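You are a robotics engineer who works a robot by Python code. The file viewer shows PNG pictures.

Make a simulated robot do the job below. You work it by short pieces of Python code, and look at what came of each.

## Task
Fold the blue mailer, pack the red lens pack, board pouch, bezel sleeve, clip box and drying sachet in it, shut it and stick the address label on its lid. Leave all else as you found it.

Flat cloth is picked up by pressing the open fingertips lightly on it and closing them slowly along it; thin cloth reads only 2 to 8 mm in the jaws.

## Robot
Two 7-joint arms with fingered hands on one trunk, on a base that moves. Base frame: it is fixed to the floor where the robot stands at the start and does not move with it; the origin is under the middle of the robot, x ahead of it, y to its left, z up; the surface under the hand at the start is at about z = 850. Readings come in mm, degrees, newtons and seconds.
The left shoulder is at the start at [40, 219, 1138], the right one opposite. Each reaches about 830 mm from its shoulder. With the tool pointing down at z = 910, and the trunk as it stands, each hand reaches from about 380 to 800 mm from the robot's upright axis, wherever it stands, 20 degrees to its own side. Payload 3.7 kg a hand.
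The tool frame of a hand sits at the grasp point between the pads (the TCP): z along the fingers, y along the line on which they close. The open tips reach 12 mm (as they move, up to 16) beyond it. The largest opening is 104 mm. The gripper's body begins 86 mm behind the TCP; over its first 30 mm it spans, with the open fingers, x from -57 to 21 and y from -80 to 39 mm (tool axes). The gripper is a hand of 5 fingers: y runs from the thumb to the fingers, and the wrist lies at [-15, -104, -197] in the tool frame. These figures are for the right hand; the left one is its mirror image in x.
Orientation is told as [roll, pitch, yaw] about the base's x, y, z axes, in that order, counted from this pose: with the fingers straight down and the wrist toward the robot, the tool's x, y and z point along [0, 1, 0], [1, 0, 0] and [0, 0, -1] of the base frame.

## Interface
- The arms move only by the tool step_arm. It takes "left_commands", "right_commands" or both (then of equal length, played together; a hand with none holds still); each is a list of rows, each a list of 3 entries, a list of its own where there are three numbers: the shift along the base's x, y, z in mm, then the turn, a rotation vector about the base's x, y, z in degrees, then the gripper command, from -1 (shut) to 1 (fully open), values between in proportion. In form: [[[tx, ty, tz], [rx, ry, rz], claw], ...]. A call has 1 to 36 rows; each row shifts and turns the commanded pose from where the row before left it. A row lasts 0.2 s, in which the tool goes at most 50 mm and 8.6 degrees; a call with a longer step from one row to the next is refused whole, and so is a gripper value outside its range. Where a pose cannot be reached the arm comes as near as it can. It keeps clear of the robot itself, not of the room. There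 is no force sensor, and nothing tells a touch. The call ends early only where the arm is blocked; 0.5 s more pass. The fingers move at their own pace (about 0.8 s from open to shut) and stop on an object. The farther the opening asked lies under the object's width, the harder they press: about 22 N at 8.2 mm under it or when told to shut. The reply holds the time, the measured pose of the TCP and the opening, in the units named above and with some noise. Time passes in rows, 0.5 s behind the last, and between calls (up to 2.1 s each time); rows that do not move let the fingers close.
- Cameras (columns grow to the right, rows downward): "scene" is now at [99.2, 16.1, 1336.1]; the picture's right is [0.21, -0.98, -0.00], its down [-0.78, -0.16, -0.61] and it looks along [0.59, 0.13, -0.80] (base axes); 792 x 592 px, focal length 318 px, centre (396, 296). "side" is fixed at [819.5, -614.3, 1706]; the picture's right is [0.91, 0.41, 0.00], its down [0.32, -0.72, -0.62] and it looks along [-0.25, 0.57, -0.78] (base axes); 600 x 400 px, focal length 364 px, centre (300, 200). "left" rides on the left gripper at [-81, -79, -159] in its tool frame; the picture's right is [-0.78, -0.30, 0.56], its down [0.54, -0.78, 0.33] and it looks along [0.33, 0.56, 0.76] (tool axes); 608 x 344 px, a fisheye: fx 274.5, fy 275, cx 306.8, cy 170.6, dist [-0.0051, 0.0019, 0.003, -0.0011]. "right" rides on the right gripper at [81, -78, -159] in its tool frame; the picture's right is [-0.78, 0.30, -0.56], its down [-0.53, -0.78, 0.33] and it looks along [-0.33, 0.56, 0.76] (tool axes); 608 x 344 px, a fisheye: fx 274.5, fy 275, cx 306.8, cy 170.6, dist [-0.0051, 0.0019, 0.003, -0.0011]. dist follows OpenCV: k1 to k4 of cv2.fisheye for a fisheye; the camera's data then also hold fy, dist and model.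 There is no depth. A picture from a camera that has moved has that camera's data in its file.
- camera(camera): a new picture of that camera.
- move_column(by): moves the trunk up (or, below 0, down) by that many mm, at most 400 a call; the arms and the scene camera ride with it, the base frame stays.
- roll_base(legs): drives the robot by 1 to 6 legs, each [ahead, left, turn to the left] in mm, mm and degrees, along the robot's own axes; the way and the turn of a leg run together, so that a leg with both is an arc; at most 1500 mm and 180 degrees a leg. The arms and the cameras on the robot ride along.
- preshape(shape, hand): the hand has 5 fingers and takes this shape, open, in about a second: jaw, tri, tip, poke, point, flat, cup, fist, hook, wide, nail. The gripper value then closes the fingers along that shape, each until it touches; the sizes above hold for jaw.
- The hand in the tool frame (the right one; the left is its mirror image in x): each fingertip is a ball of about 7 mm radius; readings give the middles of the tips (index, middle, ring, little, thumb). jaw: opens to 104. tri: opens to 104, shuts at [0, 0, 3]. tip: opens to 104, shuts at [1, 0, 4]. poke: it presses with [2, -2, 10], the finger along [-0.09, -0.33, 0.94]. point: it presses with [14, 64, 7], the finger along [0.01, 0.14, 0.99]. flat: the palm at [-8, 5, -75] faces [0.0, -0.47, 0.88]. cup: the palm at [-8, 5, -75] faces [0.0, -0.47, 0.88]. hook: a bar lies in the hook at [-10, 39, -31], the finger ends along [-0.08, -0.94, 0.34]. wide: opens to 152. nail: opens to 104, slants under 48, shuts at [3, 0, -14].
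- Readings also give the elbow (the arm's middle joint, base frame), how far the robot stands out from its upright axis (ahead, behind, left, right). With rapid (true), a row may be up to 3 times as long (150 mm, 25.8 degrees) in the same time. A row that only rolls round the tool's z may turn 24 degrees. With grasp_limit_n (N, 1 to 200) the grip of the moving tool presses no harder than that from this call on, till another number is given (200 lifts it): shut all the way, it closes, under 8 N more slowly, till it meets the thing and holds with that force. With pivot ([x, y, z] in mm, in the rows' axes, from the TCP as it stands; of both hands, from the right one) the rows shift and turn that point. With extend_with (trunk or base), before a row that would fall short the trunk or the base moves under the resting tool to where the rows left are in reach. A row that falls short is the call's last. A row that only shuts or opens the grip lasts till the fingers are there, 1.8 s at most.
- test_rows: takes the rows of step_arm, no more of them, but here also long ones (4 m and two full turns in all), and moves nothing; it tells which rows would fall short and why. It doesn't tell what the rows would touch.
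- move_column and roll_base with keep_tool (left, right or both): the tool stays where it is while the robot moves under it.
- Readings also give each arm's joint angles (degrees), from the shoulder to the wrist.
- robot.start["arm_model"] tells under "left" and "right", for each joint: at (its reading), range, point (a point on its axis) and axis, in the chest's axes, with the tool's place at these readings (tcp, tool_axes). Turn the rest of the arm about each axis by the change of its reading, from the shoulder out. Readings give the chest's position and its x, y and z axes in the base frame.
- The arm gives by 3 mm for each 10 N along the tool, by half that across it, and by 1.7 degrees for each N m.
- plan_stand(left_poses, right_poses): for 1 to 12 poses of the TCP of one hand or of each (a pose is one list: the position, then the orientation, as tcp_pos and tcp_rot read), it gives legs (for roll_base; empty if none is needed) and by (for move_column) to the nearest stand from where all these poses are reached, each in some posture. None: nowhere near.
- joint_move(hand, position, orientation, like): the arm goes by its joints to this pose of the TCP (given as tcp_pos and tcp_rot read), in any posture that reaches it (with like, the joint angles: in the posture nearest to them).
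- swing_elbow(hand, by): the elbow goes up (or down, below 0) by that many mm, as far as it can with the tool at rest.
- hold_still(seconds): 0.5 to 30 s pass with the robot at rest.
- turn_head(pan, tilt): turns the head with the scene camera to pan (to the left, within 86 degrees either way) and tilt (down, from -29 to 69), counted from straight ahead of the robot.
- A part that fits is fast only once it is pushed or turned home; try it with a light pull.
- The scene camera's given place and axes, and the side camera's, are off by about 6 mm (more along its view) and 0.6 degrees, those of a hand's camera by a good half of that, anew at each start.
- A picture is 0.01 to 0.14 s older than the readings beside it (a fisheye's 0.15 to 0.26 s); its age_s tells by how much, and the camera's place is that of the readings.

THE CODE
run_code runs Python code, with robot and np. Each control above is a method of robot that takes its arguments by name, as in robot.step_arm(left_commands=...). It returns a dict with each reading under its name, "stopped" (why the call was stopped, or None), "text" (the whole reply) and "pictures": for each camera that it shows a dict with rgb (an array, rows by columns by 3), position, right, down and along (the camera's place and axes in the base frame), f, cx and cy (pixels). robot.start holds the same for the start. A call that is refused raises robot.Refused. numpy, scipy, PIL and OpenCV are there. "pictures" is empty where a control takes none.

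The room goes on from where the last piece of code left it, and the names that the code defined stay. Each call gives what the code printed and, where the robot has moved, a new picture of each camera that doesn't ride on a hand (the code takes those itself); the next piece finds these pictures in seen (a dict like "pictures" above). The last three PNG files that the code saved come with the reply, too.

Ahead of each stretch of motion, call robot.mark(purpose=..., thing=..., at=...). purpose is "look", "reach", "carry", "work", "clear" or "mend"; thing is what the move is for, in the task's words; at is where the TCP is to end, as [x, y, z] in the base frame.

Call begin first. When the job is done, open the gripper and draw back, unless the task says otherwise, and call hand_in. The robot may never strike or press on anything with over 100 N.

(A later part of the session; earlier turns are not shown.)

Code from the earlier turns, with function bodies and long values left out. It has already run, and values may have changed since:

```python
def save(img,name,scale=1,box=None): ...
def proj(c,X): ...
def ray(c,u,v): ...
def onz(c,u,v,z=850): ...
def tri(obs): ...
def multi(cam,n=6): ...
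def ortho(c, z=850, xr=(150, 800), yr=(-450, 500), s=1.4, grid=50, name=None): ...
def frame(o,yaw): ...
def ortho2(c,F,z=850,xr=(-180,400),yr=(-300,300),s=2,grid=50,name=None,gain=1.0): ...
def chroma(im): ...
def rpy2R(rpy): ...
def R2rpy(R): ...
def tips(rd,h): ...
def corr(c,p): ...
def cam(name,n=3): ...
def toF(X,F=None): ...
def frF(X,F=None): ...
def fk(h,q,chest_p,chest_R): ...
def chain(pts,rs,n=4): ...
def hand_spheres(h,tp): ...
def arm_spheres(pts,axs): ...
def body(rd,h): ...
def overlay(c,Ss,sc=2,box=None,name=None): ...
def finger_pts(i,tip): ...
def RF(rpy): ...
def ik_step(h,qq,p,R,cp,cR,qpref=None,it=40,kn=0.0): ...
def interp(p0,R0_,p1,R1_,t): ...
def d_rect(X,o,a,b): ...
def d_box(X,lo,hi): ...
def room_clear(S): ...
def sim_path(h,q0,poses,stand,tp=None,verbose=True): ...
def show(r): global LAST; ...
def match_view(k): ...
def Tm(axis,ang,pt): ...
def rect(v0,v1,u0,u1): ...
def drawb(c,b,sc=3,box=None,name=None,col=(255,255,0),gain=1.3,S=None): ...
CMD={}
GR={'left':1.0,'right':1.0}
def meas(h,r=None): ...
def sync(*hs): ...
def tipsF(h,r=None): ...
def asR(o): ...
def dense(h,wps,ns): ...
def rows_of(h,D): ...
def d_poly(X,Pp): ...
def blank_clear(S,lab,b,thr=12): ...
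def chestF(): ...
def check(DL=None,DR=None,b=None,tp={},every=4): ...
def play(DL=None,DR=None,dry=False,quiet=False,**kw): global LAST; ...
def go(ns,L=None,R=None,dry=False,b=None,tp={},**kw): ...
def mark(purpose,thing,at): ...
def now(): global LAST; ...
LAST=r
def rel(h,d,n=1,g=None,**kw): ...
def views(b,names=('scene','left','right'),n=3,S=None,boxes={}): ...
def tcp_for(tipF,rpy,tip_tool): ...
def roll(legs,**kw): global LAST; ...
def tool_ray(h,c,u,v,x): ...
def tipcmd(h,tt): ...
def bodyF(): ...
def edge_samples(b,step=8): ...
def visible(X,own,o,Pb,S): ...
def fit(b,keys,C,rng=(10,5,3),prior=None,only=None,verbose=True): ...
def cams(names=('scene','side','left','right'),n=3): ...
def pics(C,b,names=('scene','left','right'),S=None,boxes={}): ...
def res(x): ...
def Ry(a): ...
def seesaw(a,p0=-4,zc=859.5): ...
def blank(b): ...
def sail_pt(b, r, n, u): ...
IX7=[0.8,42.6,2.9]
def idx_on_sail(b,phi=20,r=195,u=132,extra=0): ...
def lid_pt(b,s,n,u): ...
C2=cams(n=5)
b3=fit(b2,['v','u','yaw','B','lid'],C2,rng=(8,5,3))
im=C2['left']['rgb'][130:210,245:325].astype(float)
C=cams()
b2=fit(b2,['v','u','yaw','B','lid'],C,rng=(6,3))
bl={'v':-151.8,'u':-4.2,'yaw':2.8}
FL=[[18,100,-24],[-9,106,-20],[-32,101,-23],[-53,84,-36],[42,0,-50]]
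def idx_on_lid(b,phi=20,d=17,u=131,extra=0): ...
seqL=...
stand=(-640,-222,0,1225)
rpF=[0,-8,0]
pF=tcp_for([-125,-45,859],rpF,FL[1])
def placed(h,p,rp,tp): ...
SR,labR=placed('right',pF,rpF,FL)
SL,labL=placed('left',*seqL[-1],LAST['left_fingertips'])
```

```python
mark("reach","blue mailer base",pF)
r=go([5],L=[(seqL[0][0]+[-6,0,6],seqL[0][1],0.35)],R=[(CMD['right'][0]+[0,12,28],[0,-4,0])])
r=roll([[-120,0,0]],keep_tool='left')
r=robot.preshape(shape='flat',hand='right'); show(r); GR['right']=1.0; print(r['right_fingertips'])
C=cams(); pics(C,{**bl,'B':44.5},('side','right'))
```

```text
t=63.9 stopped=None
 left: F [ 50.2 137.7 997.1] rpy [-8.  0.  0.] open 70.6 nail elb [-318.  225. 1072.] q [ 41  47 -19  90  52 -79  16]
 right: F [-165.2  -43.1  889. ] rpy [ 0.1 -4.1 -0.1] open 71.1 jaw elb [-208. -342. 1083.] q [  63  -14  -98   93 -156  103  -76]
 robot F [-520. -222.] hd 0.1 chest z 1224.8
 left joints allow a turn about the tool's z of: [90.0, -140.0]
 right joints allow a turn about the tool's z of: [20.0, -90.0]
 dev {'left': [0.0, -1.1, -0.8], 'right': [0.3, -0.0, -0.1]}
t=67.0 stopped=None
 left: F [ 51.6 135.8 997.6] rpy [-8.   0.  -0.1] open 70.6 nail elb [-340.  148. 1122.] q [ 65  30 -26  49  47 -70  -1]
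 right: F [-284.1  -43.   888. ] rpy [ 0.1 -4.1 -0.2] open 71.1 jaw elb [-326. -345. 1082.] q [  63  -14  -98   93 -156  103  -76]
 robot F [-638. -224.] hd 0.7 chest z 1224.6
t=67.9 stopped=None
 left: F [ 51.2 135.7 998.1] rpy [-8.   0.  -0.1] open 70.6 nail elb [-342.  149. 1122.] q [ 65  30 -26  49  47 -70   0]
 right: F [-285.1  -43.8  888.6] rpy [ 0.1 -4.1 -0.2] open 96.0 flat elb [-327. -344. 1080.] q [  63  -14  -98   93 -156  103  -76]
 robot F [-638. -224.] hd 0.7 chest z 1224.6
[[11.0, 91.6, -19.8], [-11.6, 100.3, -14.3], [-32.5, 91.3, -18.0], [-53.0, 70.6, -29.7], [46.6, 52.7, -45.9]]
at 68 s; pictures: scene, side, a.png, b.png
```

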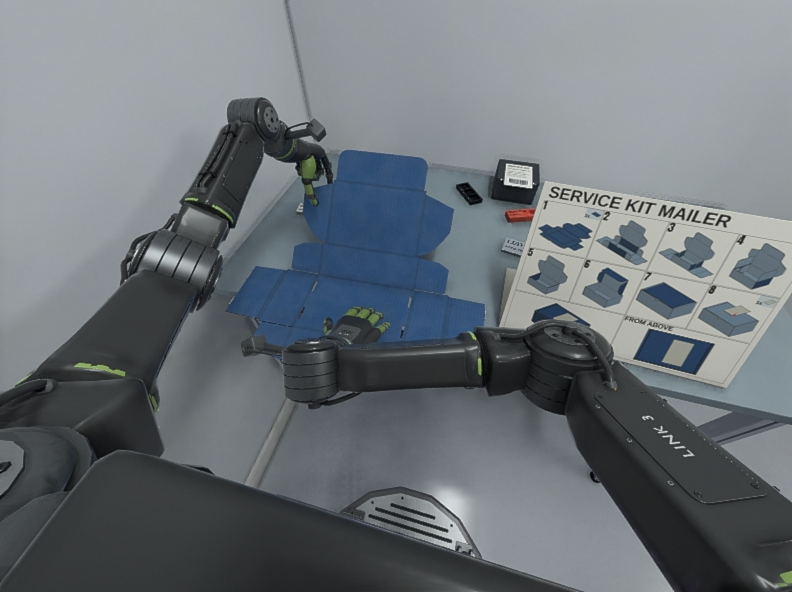

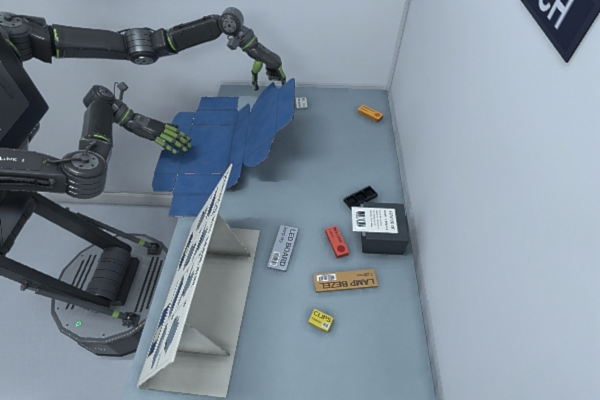

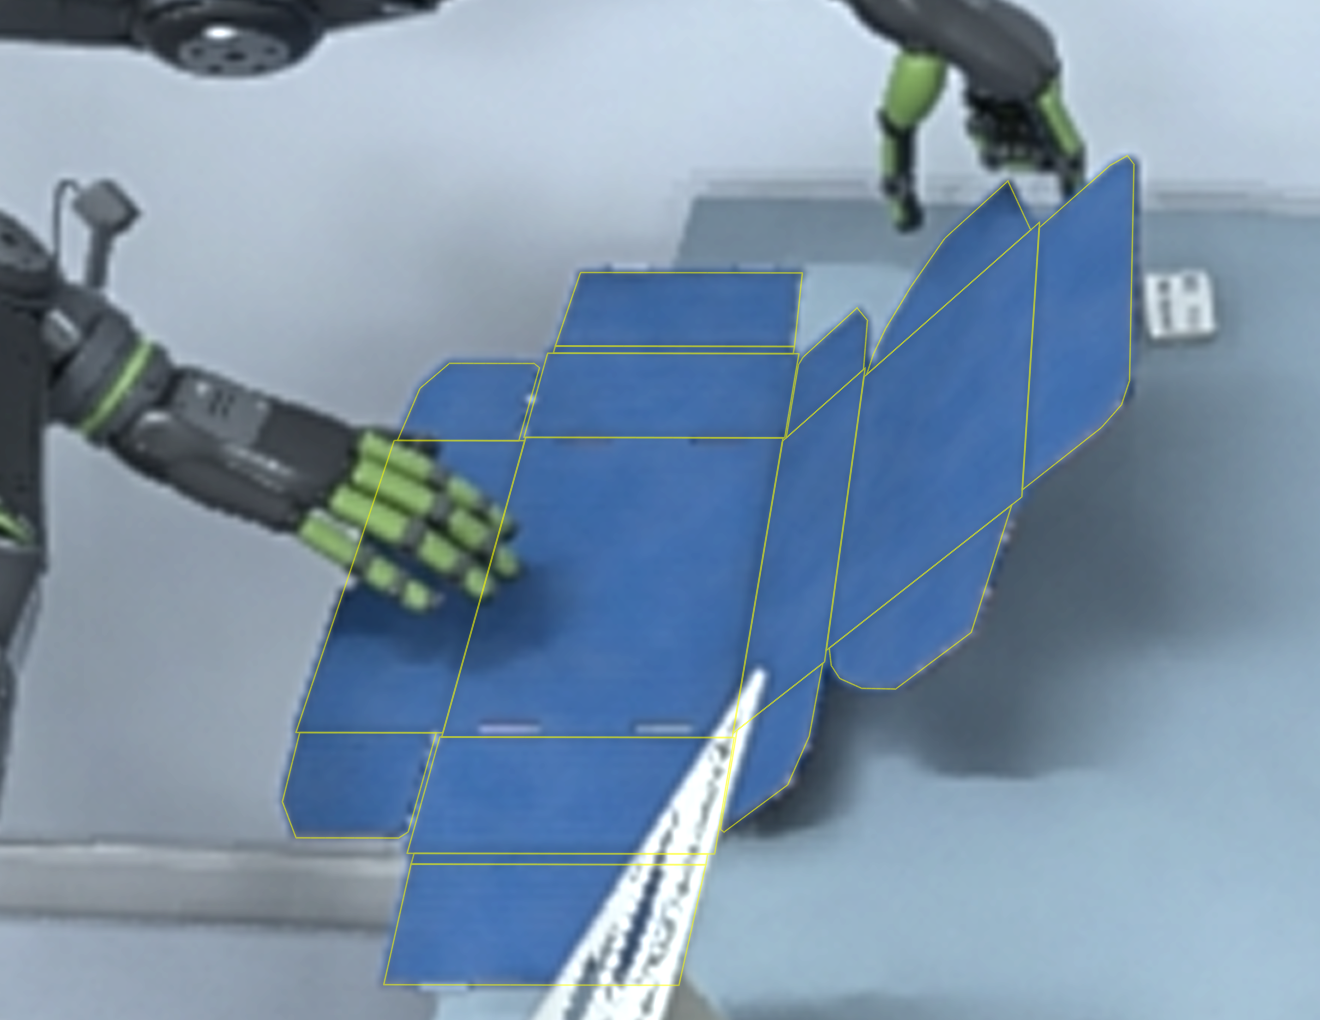

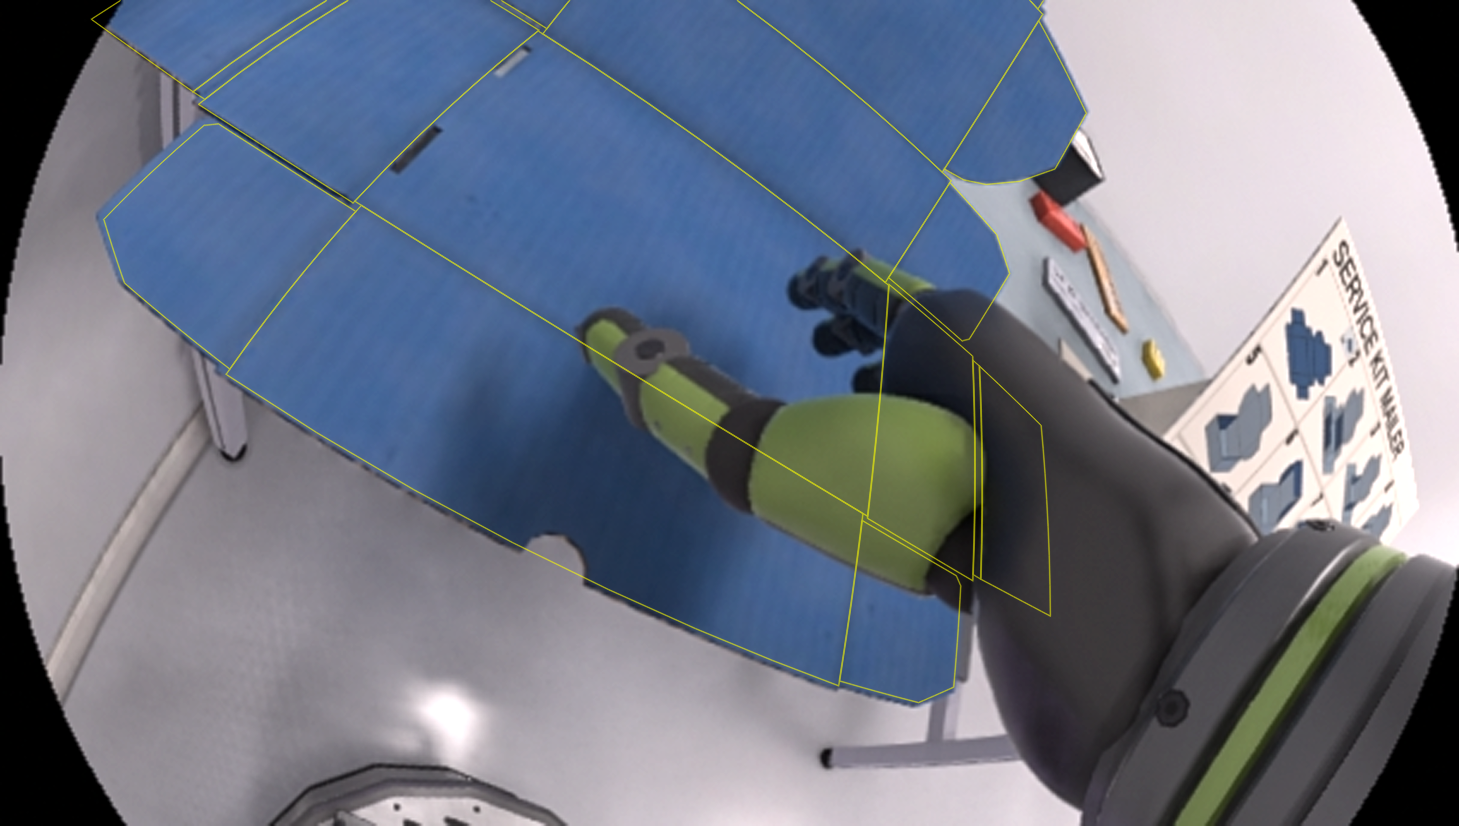

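```python
FL=r['right_fingertips']; rpF=[0,-10,0]
WR=[(tcp_for([-135,-44,885],rpF,FL[1]),rpF),(tcp_for([-118,-42,864],rpF,FL[1]),rpF),(tcp_for([-118,-42,852],rpF,FL[1]),rpF)]
WL=[(CMD['left'][0],),idx_on_lid({**bl,'B':45},0,d=-8,extra=26),idx_on_lid({**bl,'B':45},0,d=12,extra=8)]
go([3,3,3],L=WL,R=WR,dry=True,b={**bl,'B':45})
r=go([3,3,3],L=WL,R=WR); print(tipsF('right').round(1),r['right_fingertips'],tipsF('left')[0].round(1))
C=cams(); b2=fit({**bl,'B':45,'lid':0},['v','u','yaw','B'],C,rng=(6,3)); pics(C,b2,('side','left'))
```

```text
row 4 right {'base': (10, 'f1')}
  row 8 left {'lid': (12, 'f0'), 'wL': (3, 'f0')}
  row 8 right {'base': (-8, 'f1')}
 check {'hands': (39, 0), 'rtable': (-6, 8)} {'left': [59, 32, -25, 55, 47, -70, 1], 'right': [64, -18, -109, 72, -158, 84, -72]}
 max step {'left_commands': (9, np.float64(0.0)), 'right_commands': (26, np.float64(2.0))}
 test: ['every row is in reach']
t=70.3 stopped=None
 left: F [ 34.1 136.3 978.4] rpy [-8.  -0.1  0. ] open 70.6 nail elb [-355.  159. 1099.] q [ 59  33 -25  56  47 -70   2]
 right: F [-215.   -30.1  821.4] rpy [  0.2 -10.1  -0.2] open 0.0 flat elb [-342. -333. 1067.] q [  59  -16 -104   73 -165   87  -77]
 robot F [-638. -224.] hd 0.7 chest z 1224.9
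 left joints allow a turn about the tool's z of: [30.0, -80.0]
 right joints allow a turn about the tool's z of: [10.0, -80.0]
 dev {'left': [0.3, -1.5, 0.8], 'right': [-0.7, 0.3, 0.9]}
[[-125.3  -18.3  863. ]
 [-113.8  -41.2  860.5]
 [-122.9  -63.4  861.7]
 [-149.3  -84.1  864.6]
 [-167.4   10.2  877.5]] [[12.2, 95.6, -25.2], [-10.7, 106.6, -20.8], [-32.9, 97.9, -23.6], [-53.6, 72.5, -31.2], [40.6, 56.6, -46.8]] [ 76.2 135.7 975.5]
fit {'v': (-152.1, 0.2), 'u': (-5.4, 0.3), 'yaw': (3.2, 0.1), 'B': (44.5, 0.1)} n [184, 250, 54, 55] rms 0.56
at 70 s; pictures: scene, side, a.png, b.png
```

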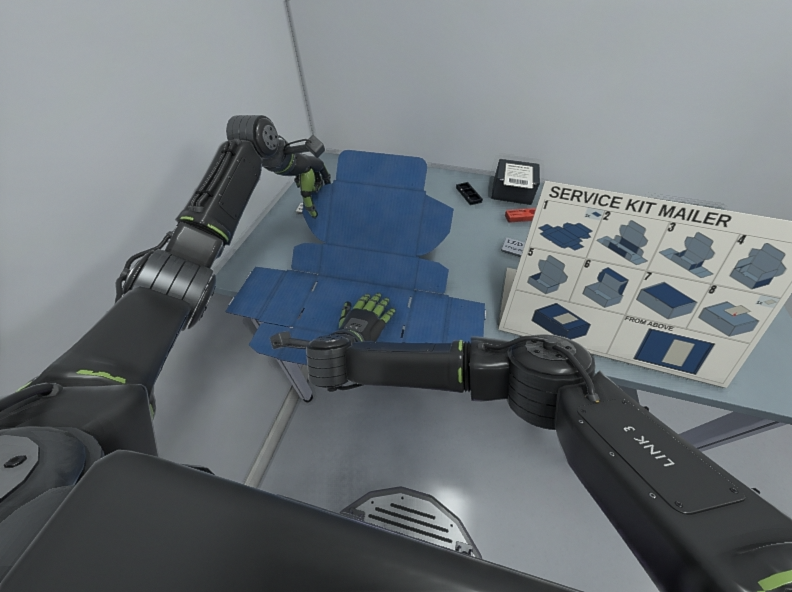

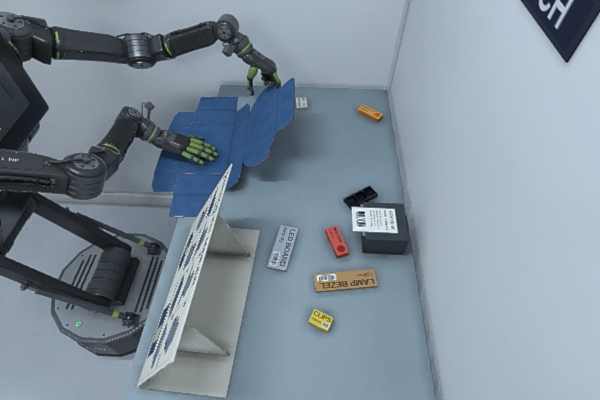

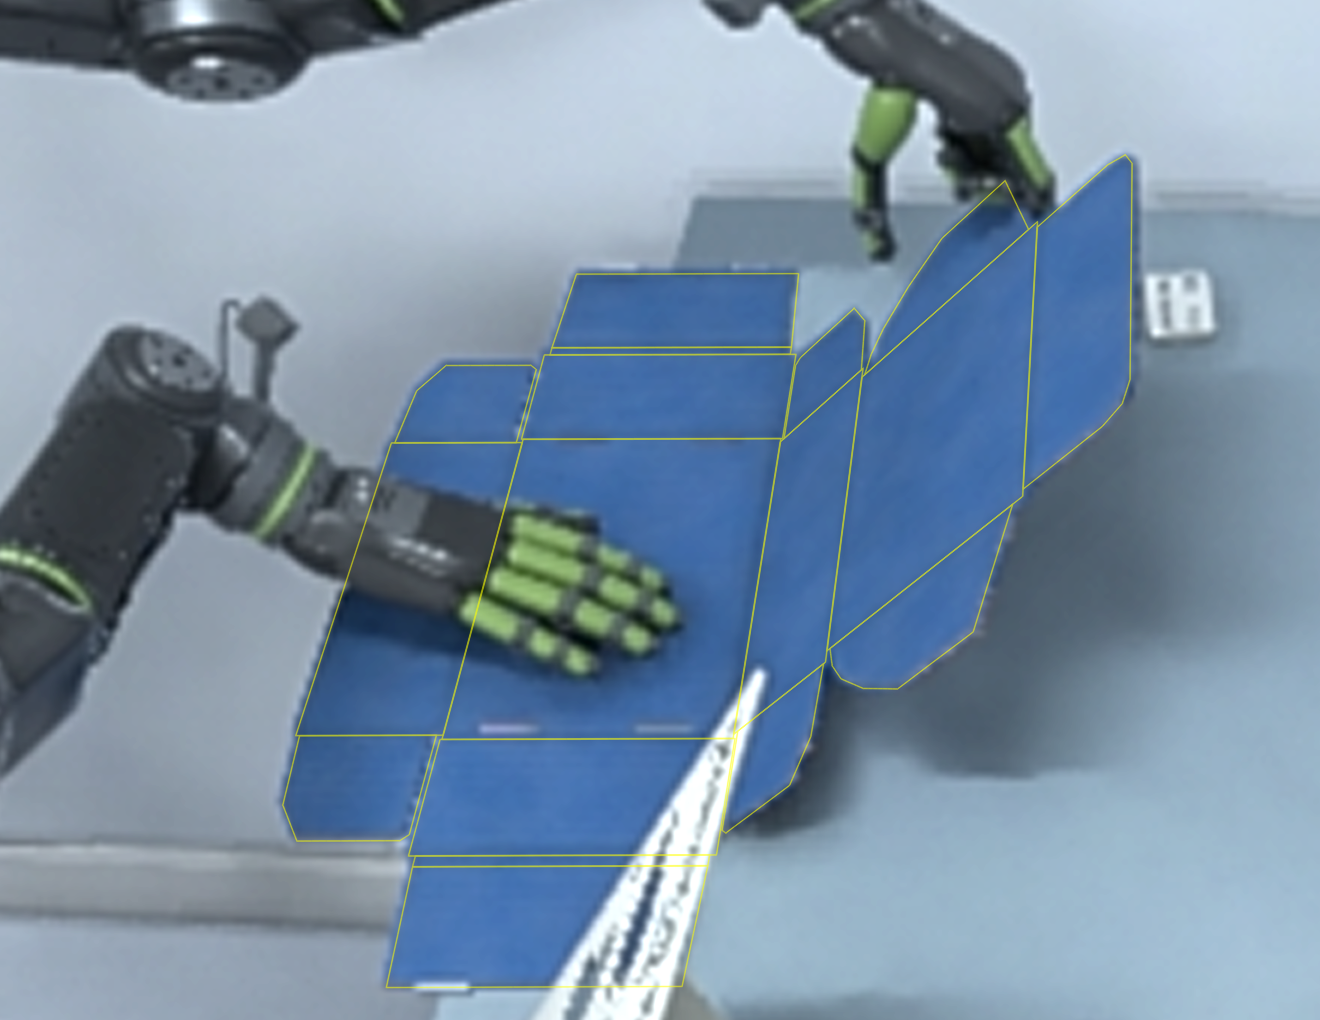

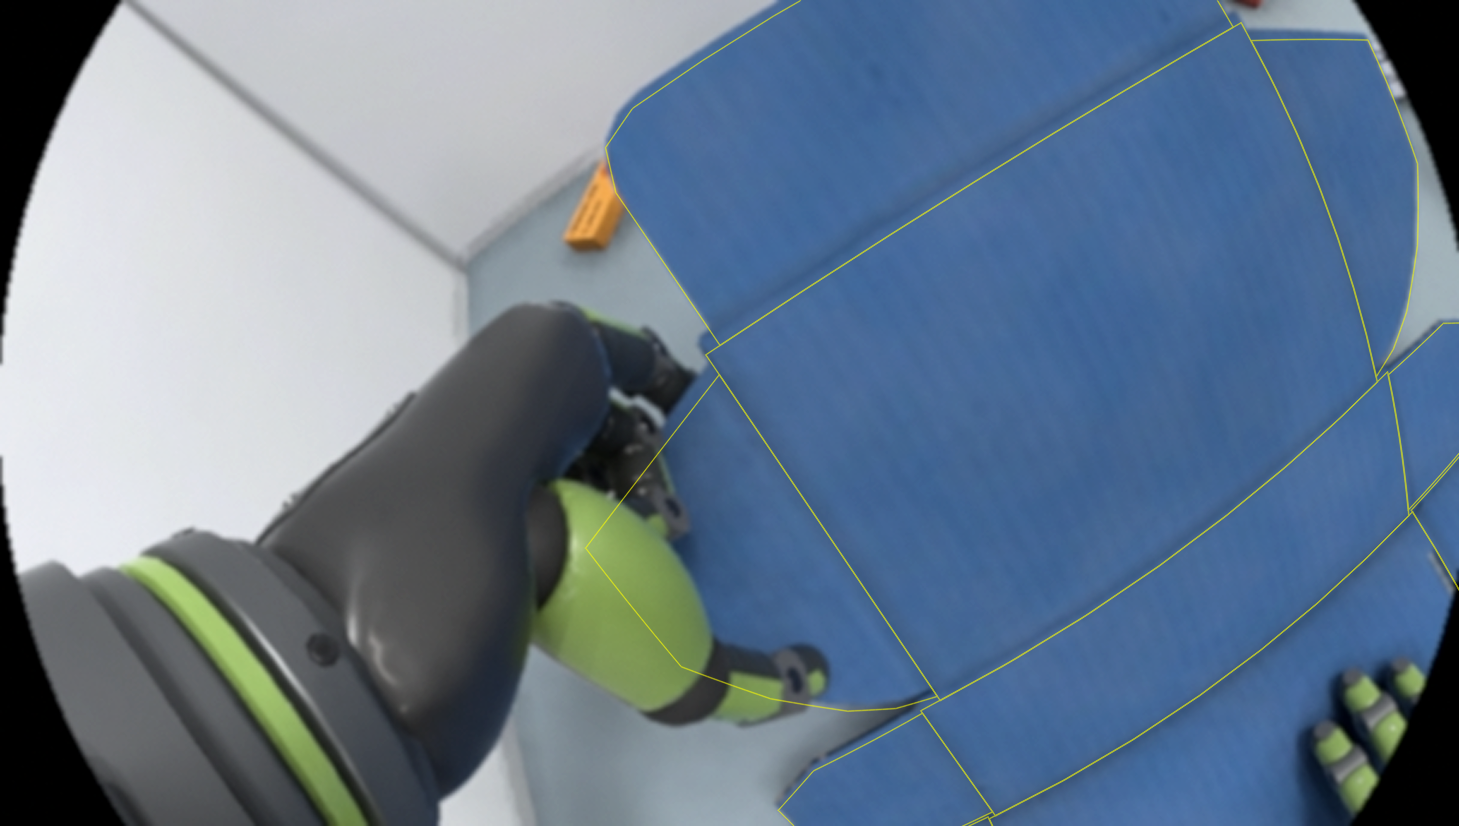

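```python
FL=r['right_fingertips']; rpF=[0,-9,0]
mark("work","blue mailer base",tcp_for([-115,-42,853],rpF,FL[1]))
r=go([2],R=[(tcp_for([-115,-42,853],rpF,FL[1]),rpF)]); print(tipsF('right').round(1),r['right_fingertips'])
SR,labR=placed('right',*meas('right'),r['right_fingertips'])
for B_,l_ in ((110,20),(118,22),(122,22),(126,24)): print(B_,blank_clear(SR,labR,{**bl,'B':B_,'lid':l_},30))
```

```text
t=71.1 stopped=None
 left: F [ 33.8 136.3 978.4] rpy [-8.   0.  -0.1] open 70.9 nail elb [-355.  159. 1099.] q [ 59  33 -25  56  47 -70   2]
 right: F [-216.4  -32.3  817.4] rpy [-0.3 -9.5  0. ] open 0.0 flat elb [-341. -335. 1068.] q [  59  -16 -104   73 -164   86  -77]
 robot F [-638. -224.] hd 0.7 chest z 1224.9
 right joints allow a turn about the tool's z of: [10.0, -80.0]
 dev {'left': [0.0, -1.5, 0.8], 'right': [0.6, -1.0, 1.6]}
[[-125.   -20.   858.2]
 [-113.   -41.9  857.9]
 [-123.8  -65.   858.7]
 [-149.9  -86.4  861.6]
 [-168.3    8.6  872.7]] [[12.1, 96.9, -25.2], [-9.8, 108.7, -22.8], [-32.9, 98.2, -25.3], [-54.3, 72.9, -32.3], [40.6, 56.6, -46.8]]
110 {'base': (-2, 'f1'), 'F': (25, 'f4'), 'B': (26, 'f1')}
118 {'base': (-2, 'f1'), 'F': (25, 'f4'), 'B': (23, 'f1')}
122 {'base': (-2, 'f1'), 'F': (25, 'f4'), 'B': (22, 'f1'), 'tuck': (28, 'wrist')}
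126 {'base': (-2, 'f1'), 'F': (25, 'f4'), 'B': (20, 'f1'), 'tuck': (1, 'wrist')}
at 71 s; pictures: scene, side
```

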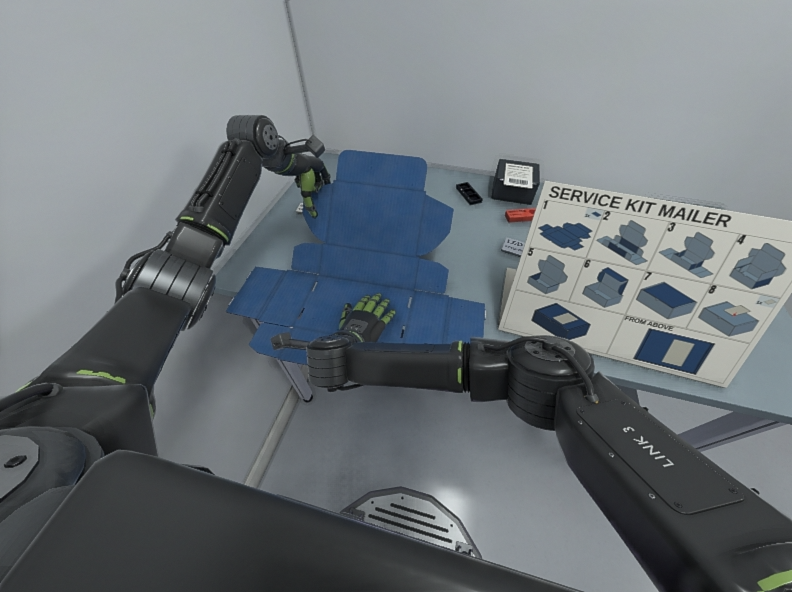

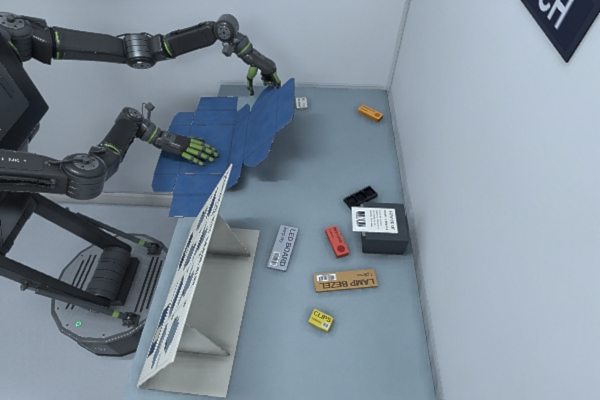

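```python
bl={'v':-152,'u':-4.8,'yaw':3.0}
pr=CMD['right'][0]+[0,0,-5]
WL=[(CMD['left'][0],),idx_on_lid({**bl,'B':55,'lid':5},0,d=13),idx_on_lid({**bl,'B':68,'lid':11},0,d=14),idx_on_lid({**bl,'B':84,'lid':16},0,d=15),idx_on_lid({**bl,'B':102,'lid':18},3,d=16)]
go([2,3,3,3,4],L=WL,R=[(pr,)]*5,dry=True)
mark("work","blue mailer back wall",WL[-1][0])
r=go([2,3,3,3,4],L=WL,R=[(pr,)]*5); print(tipsF('right').round(1),r['right_fingertips'],tipsF('left')[0].round(1))
C=cams(); b2=fit({**bl,'B':101,'lid':18},['v','u','yaw','B','lid'],C,rng=(12,6,3)); pics(C,b2,('side','left','scene'))
```

```text
check {'rtable': (-7, 14), 'lLwall': (38, 14)} {'left': [24, 60, -3, 117, 63, -89, 29], 'right': [58, -17, -104, 71, -164, 84, -77]}
 max step {'left_commands': (24, np.float64(0.8)), 'right_commands': (3, np.float64(0.0))}
 test: ['every row is in reach']
t=75.2 stopped=None
 left: F [-193.   124.7 1036.7] rpy [-8.   2.7 -0.1] open 71.0 nail elb [-515.  264. 1087.] q [ 24  59  -2 117  63 -89  29]
 right: F [-214.1  -32.6  817.3] rpy [ -0.2 -11.1  -0.2] open 96.1 flat elb [-343. -332. 1065.] q [  59  -16 -104   72 -166   86  -76]
 robot F [-638. -224.] hd 0.7 chest z 1226.0
 left joints allow a turn about the tool's z of: [190.0, -160.0]
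 right joints allow a turn about the tool's z of: [10.0, -80.0]
 dev {'left': [-0.2, -1.4, -1.5], 'right': [2.9, -1.3, 6.5]}
[[-124.   -20.8  859.8]
 [-113.5  -44.4  857.9]
 [-123.7  -65.4  859.1]
 [-149.   -87.   863.2]
 [-167.4    8.   874. ]] [[12.1, 96.5, -24.4], [-11.5, 106.6, -20.4], [-32.5, 96.9, -23.5], [-54.3, 72.9, -32.3], [40.6, 56.6, -46.8]] [-151.3  124.3 1032.2]
fit {'v': (-153.3, 0.1), 'u': (-4.4, 0.3), 'yaw': (3.0, 0.0), 'B': (88.9, 0.2), 'lid': (33.8, 0.2)} n [133, 275, 244, 17] rms 0.42
at 75 s; pictures: scene, side, a.png, b.png, c.png
```

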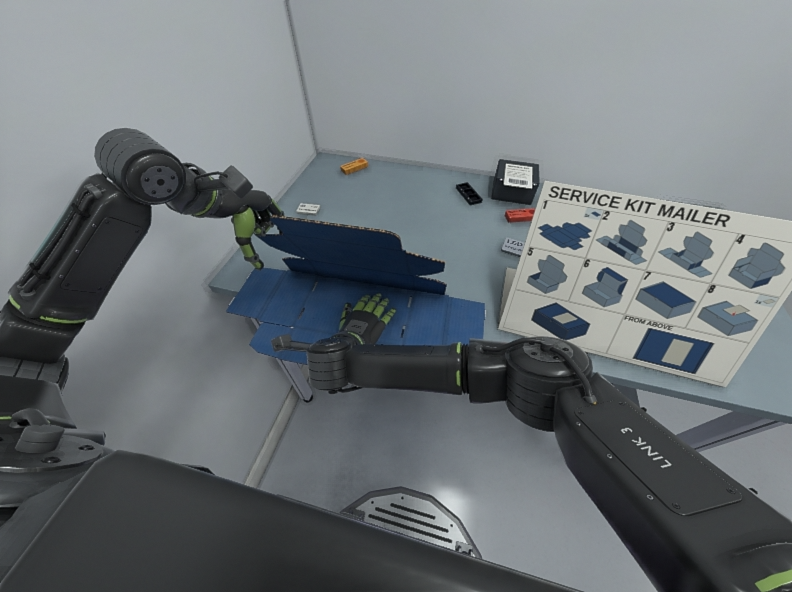

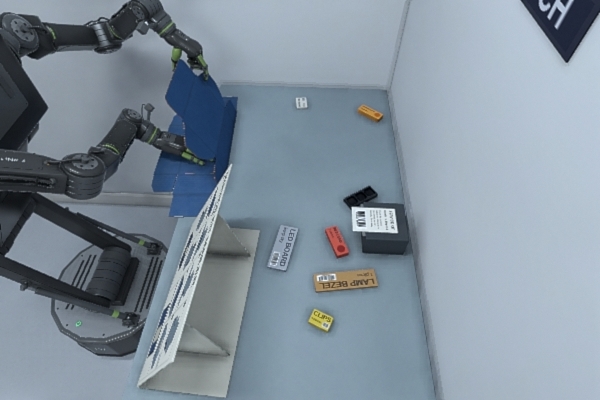

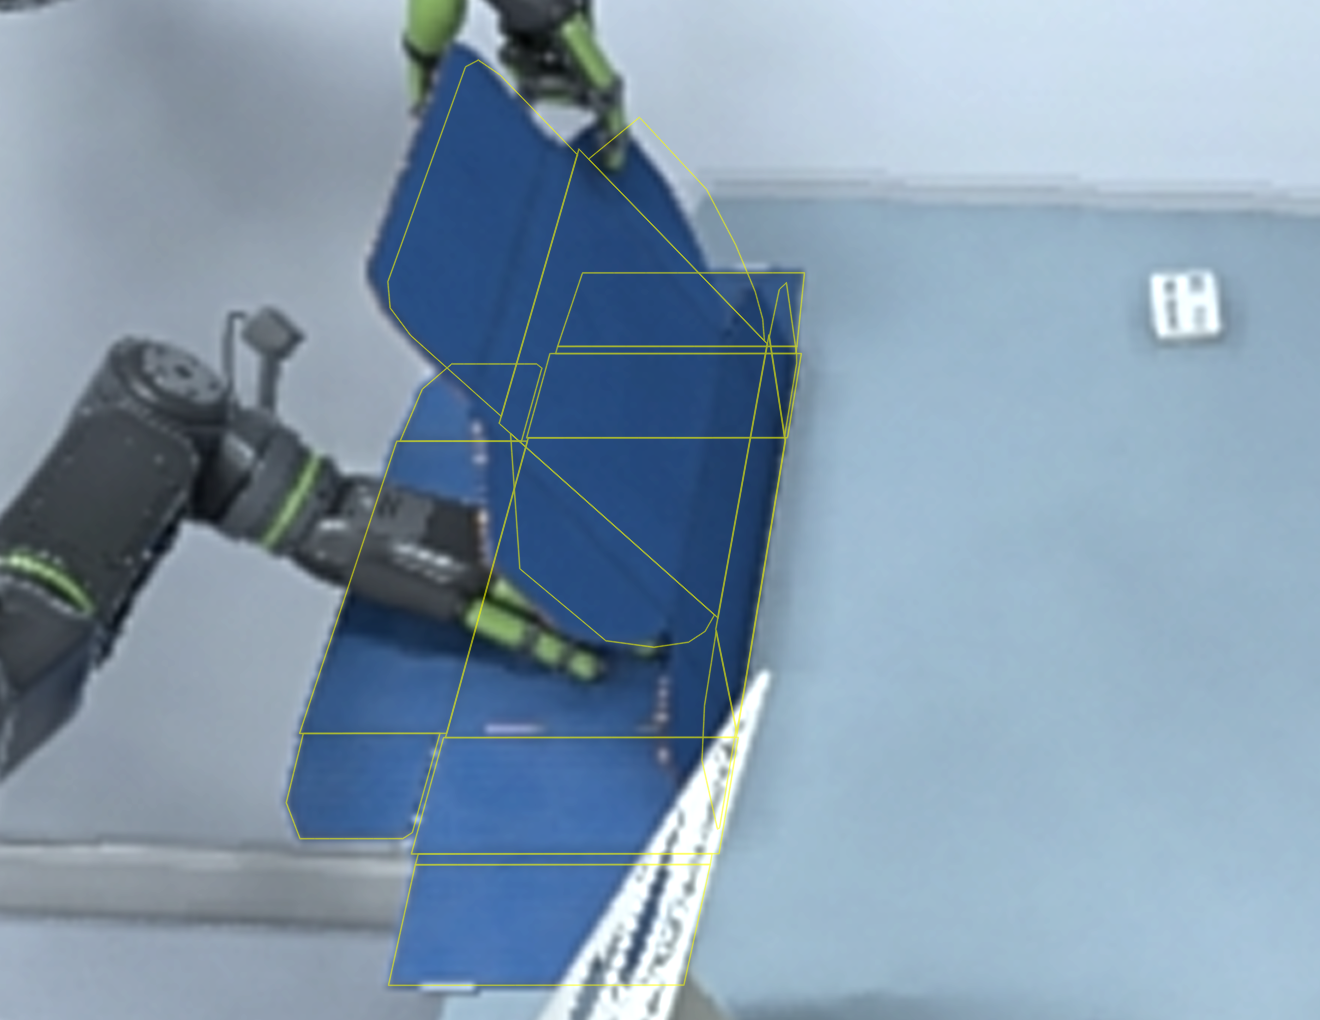

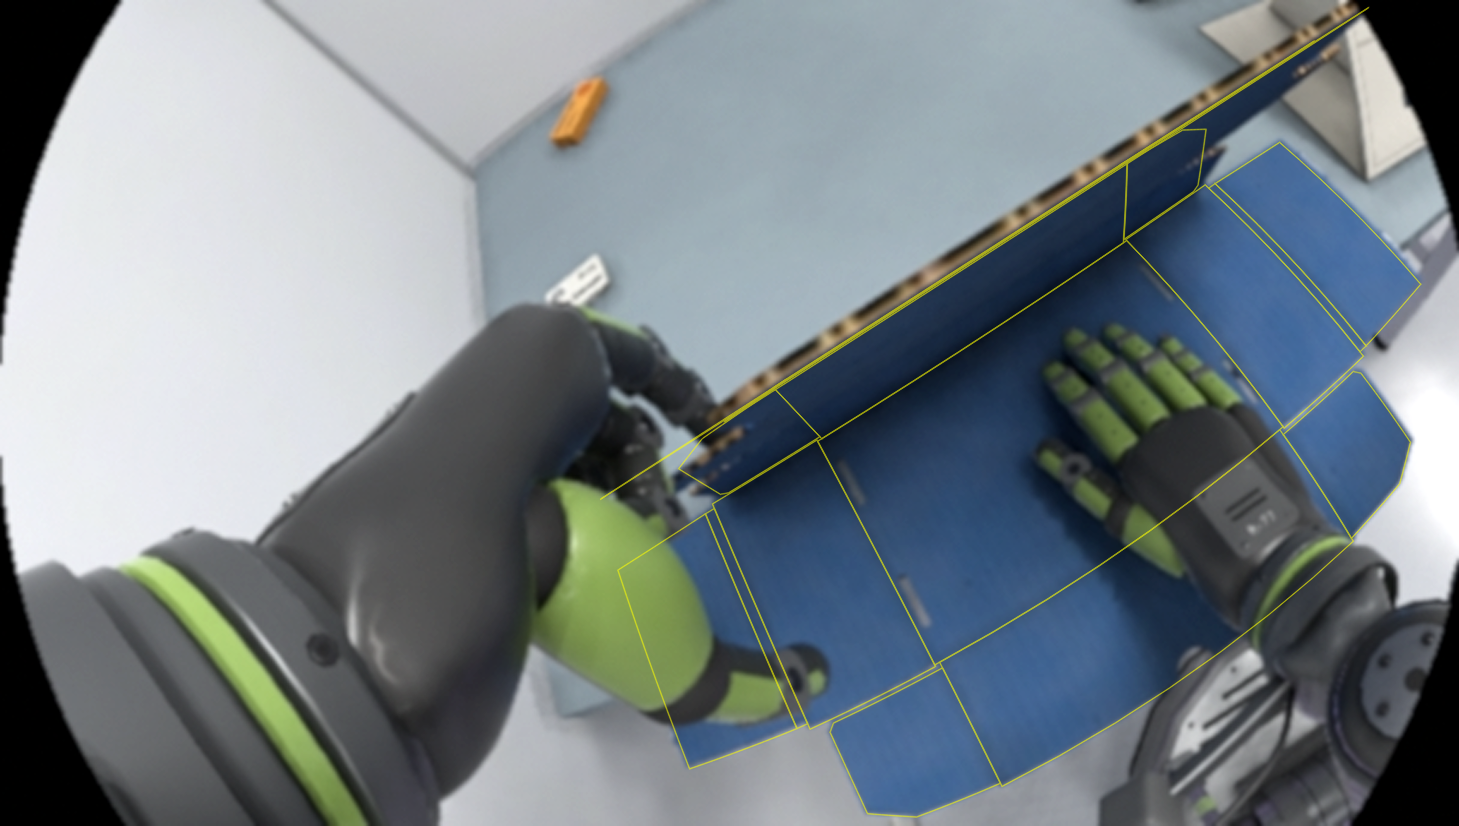

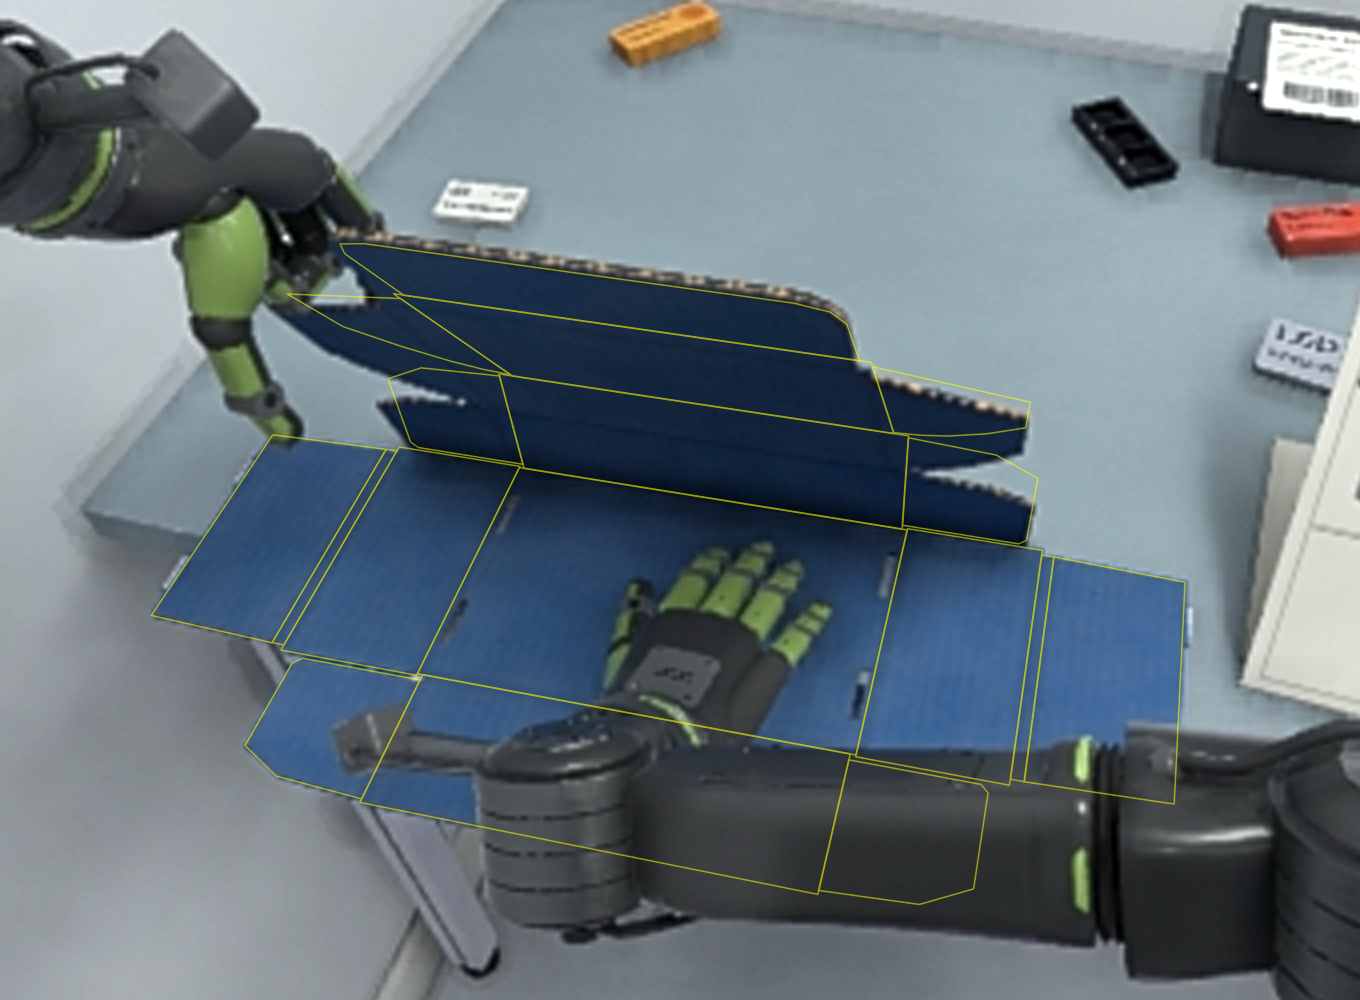

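```python
def sub(C,*ks): return {k:C[k] for k in ks}
b2=fit({**bl,'B':104,'lid':15},['v','u','yaw','B','lid'],sub(C,'scene','side'),rng=(8,5,3)); pics(C,b2,('side','scene'))
```

```text
fit {'v': (-154.1, 0.3), 'u': (-4.2, 0.3), 'yaw': (3.0, 0.1), 'B': (106.3, 0.5), 'lid': (11.3, 0.7)} n [160, 252] rms 0.29
at 75 s; pictures: a.png, b.png
```

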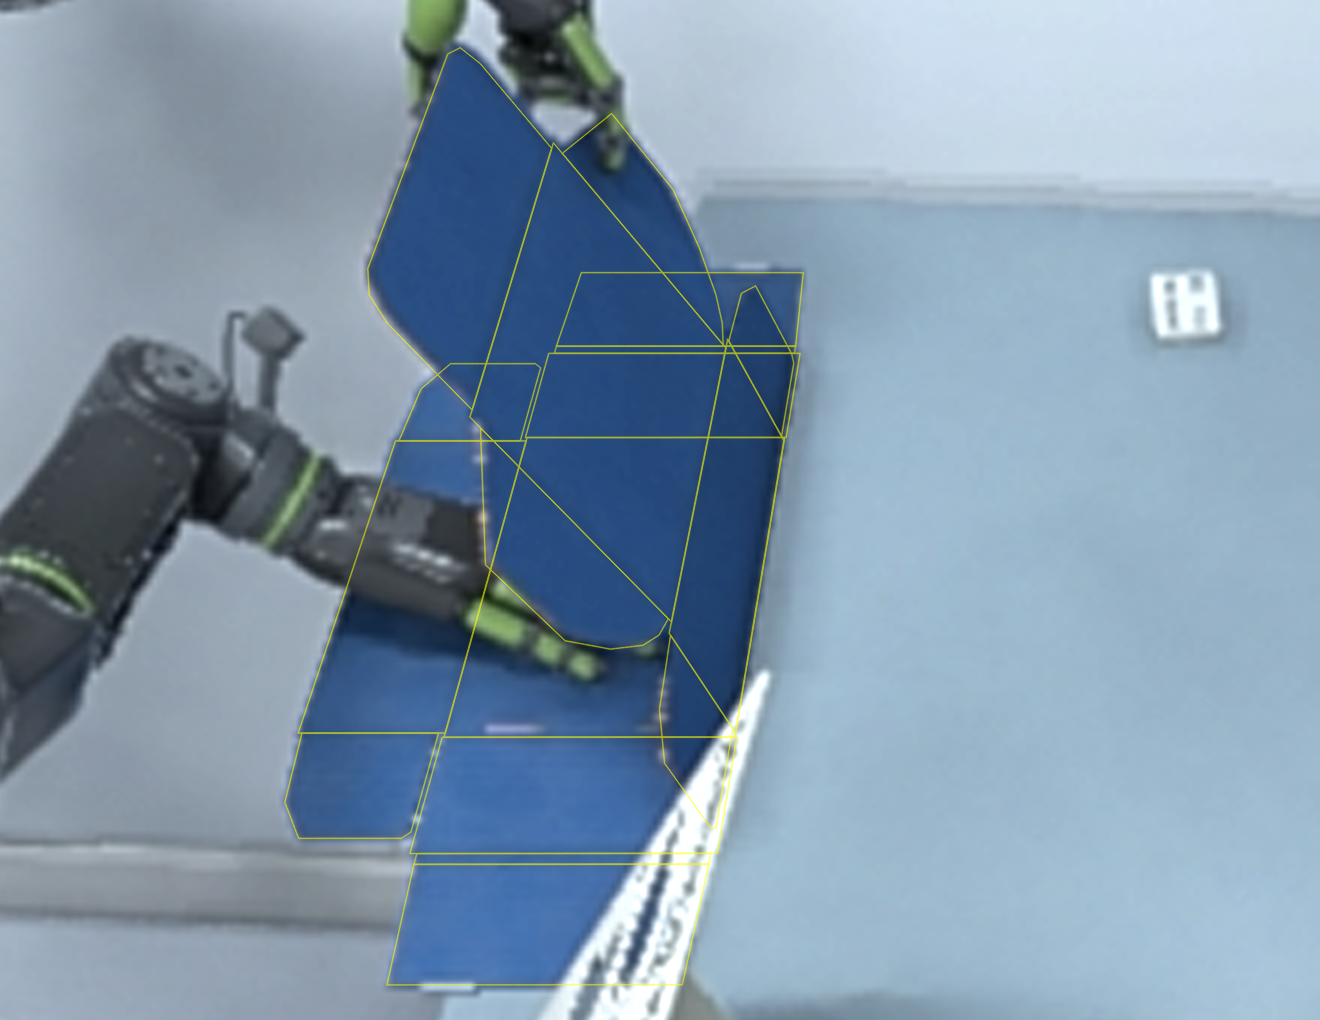

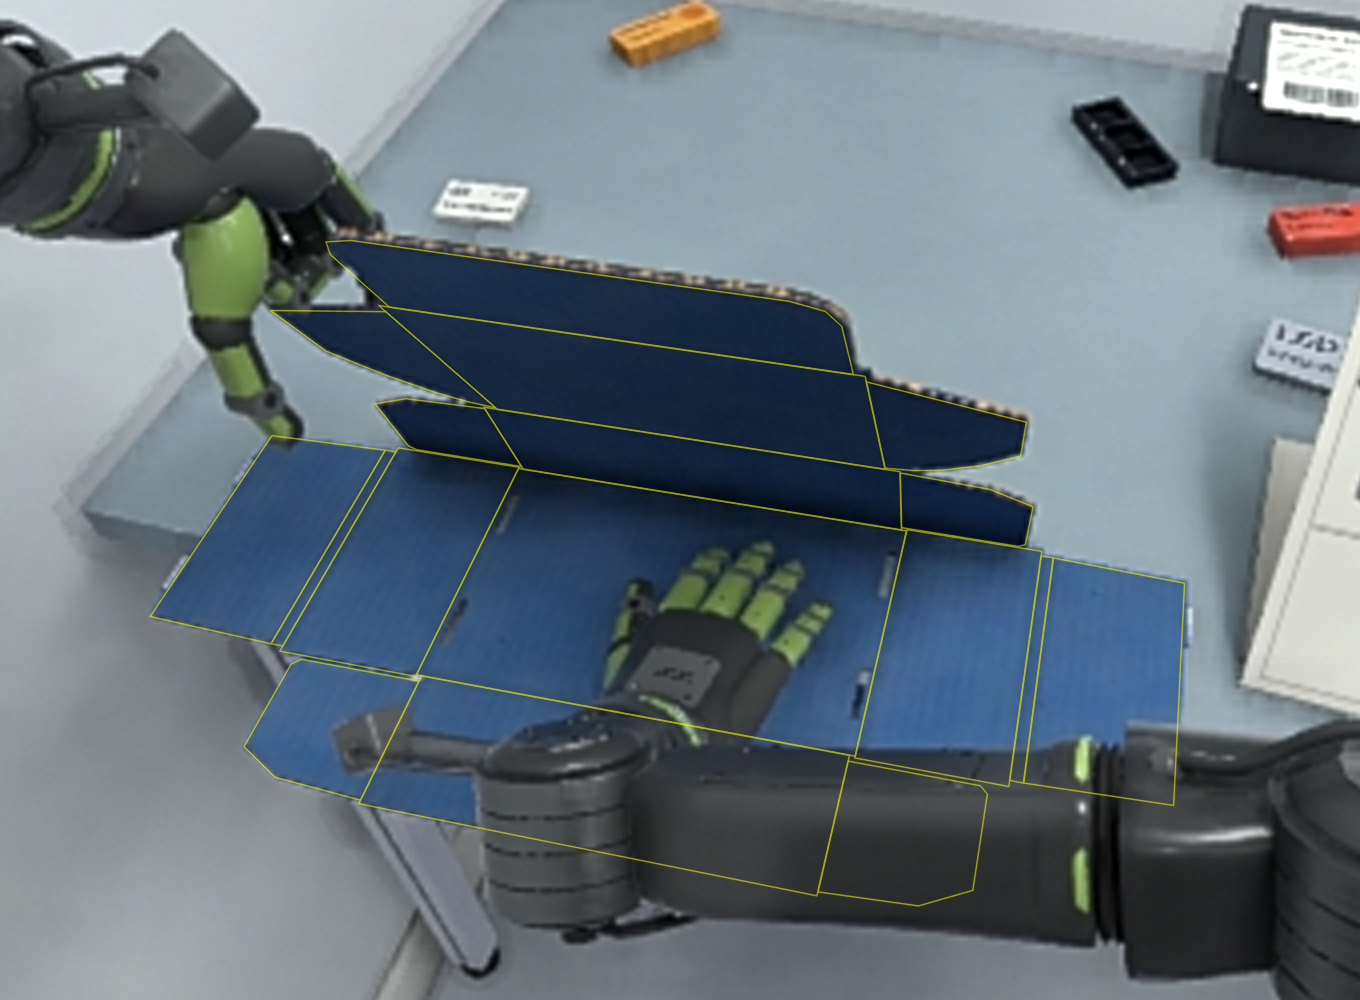

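```python
bl={'v':-153.5,'u':-4.3,'yaw':3.0}
WL=[idx_on_lid({**bl,'B':117,'lid':11.5},6,d=17)]
mark("work","blue mailer back wall",WL[-1][0])
r=go([4],L=WL)
C=cams(); b2=fit({**bl,'B':117,'lid':11},['v','u','yaw','B','lid'],sub(C,'scene','side'),rng=(8,5,3))
WL=[idx_on_lid({**bl,'B':100,'lid':4},2,d=16),idx_on_lid({**bl,'B':82,'lid':0},0,d=13)]
mark("clear","blue mailer back wall",WL[-1][0])
r=go([4,4],L=WL)
C=cams(); b2=fit({**bl,'B':88,'lid':0},['B'],sub(C,'scene','side'),rng=(20,10,5,3));b2=fit(b2,['v','u','yaw','B','lid'],sub(C,'scene','side'),rng=(5,3)); pics(C,b2,('side','scene','left'))
```

```text
t=76.5 stopped=None
 left: F [-227.4  124.4 1023.5] rpy [-8.   5.8  0. ] open 70.6 nail elb [-545.  276. 1088.] q [ 15  62   3 122  66 -89  31]
 right: F [-213.8  -32.5  817.7] rpy [ -0.3 -11.2  -0.2] open 96.1 flat elb [-343. -331. 1064.] q [  59  -17 -104   72 -166   86  -76]
 robot F [-638. -224.] hd 0.7 chest z 1225.6
 left joints allow a turn about the tool's z of: [190.0, -140.0]
 dev {'left': [0.1, -0.4, -0.6], 'right': [3.2, -1.2, 6.9]}
fit {'v': (-154.7, 0.3), 'u': (-4.1, 0.4), 'yaw': (2.5, 0.1), 'B': (107.8, 0.3), 'lid': (24.0, 0.4)} n [321, 248] rms 0.59
t=78.6 stopped=None
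 left: F [ -91.5  130.8 1049.5] rpy [-7.7  0.4 -0.4] open 71.0 nail elb [-437.  234. 1088.] q [ 45  49 -17  96  56 -87  20]
 right: F [-213.8  -32.7  817.4] rpy [ -0.2 -11.1   0. ] open 96.1 flat elb [-343. -331. 1064.] q [  59  -16 -104   72 -166   86  -76]
 robot F [-638. -224.] hd 0.7 chest z 1223.7
 left joints allow a turn about the tool's z of: [100.0, -150.0]
 dev {'left': [-0.3, -1.2, 0.1], 'right': [3.3, -1.4, 6.6]}
fit {'B': (82.2, 0.1)} n [184, 376] rms 0.51
fit {'v': (-153.7, 0.3), 'u': (-4.1, 0.3), 'yaw': (3.0, 0.1), 'B': (75.5, 0.4), 'lid': (9.4, 0.5)} n [178, 421] rms 0.48
at 79 s; pictures: scene, side, a.png, b.png, c.png
```

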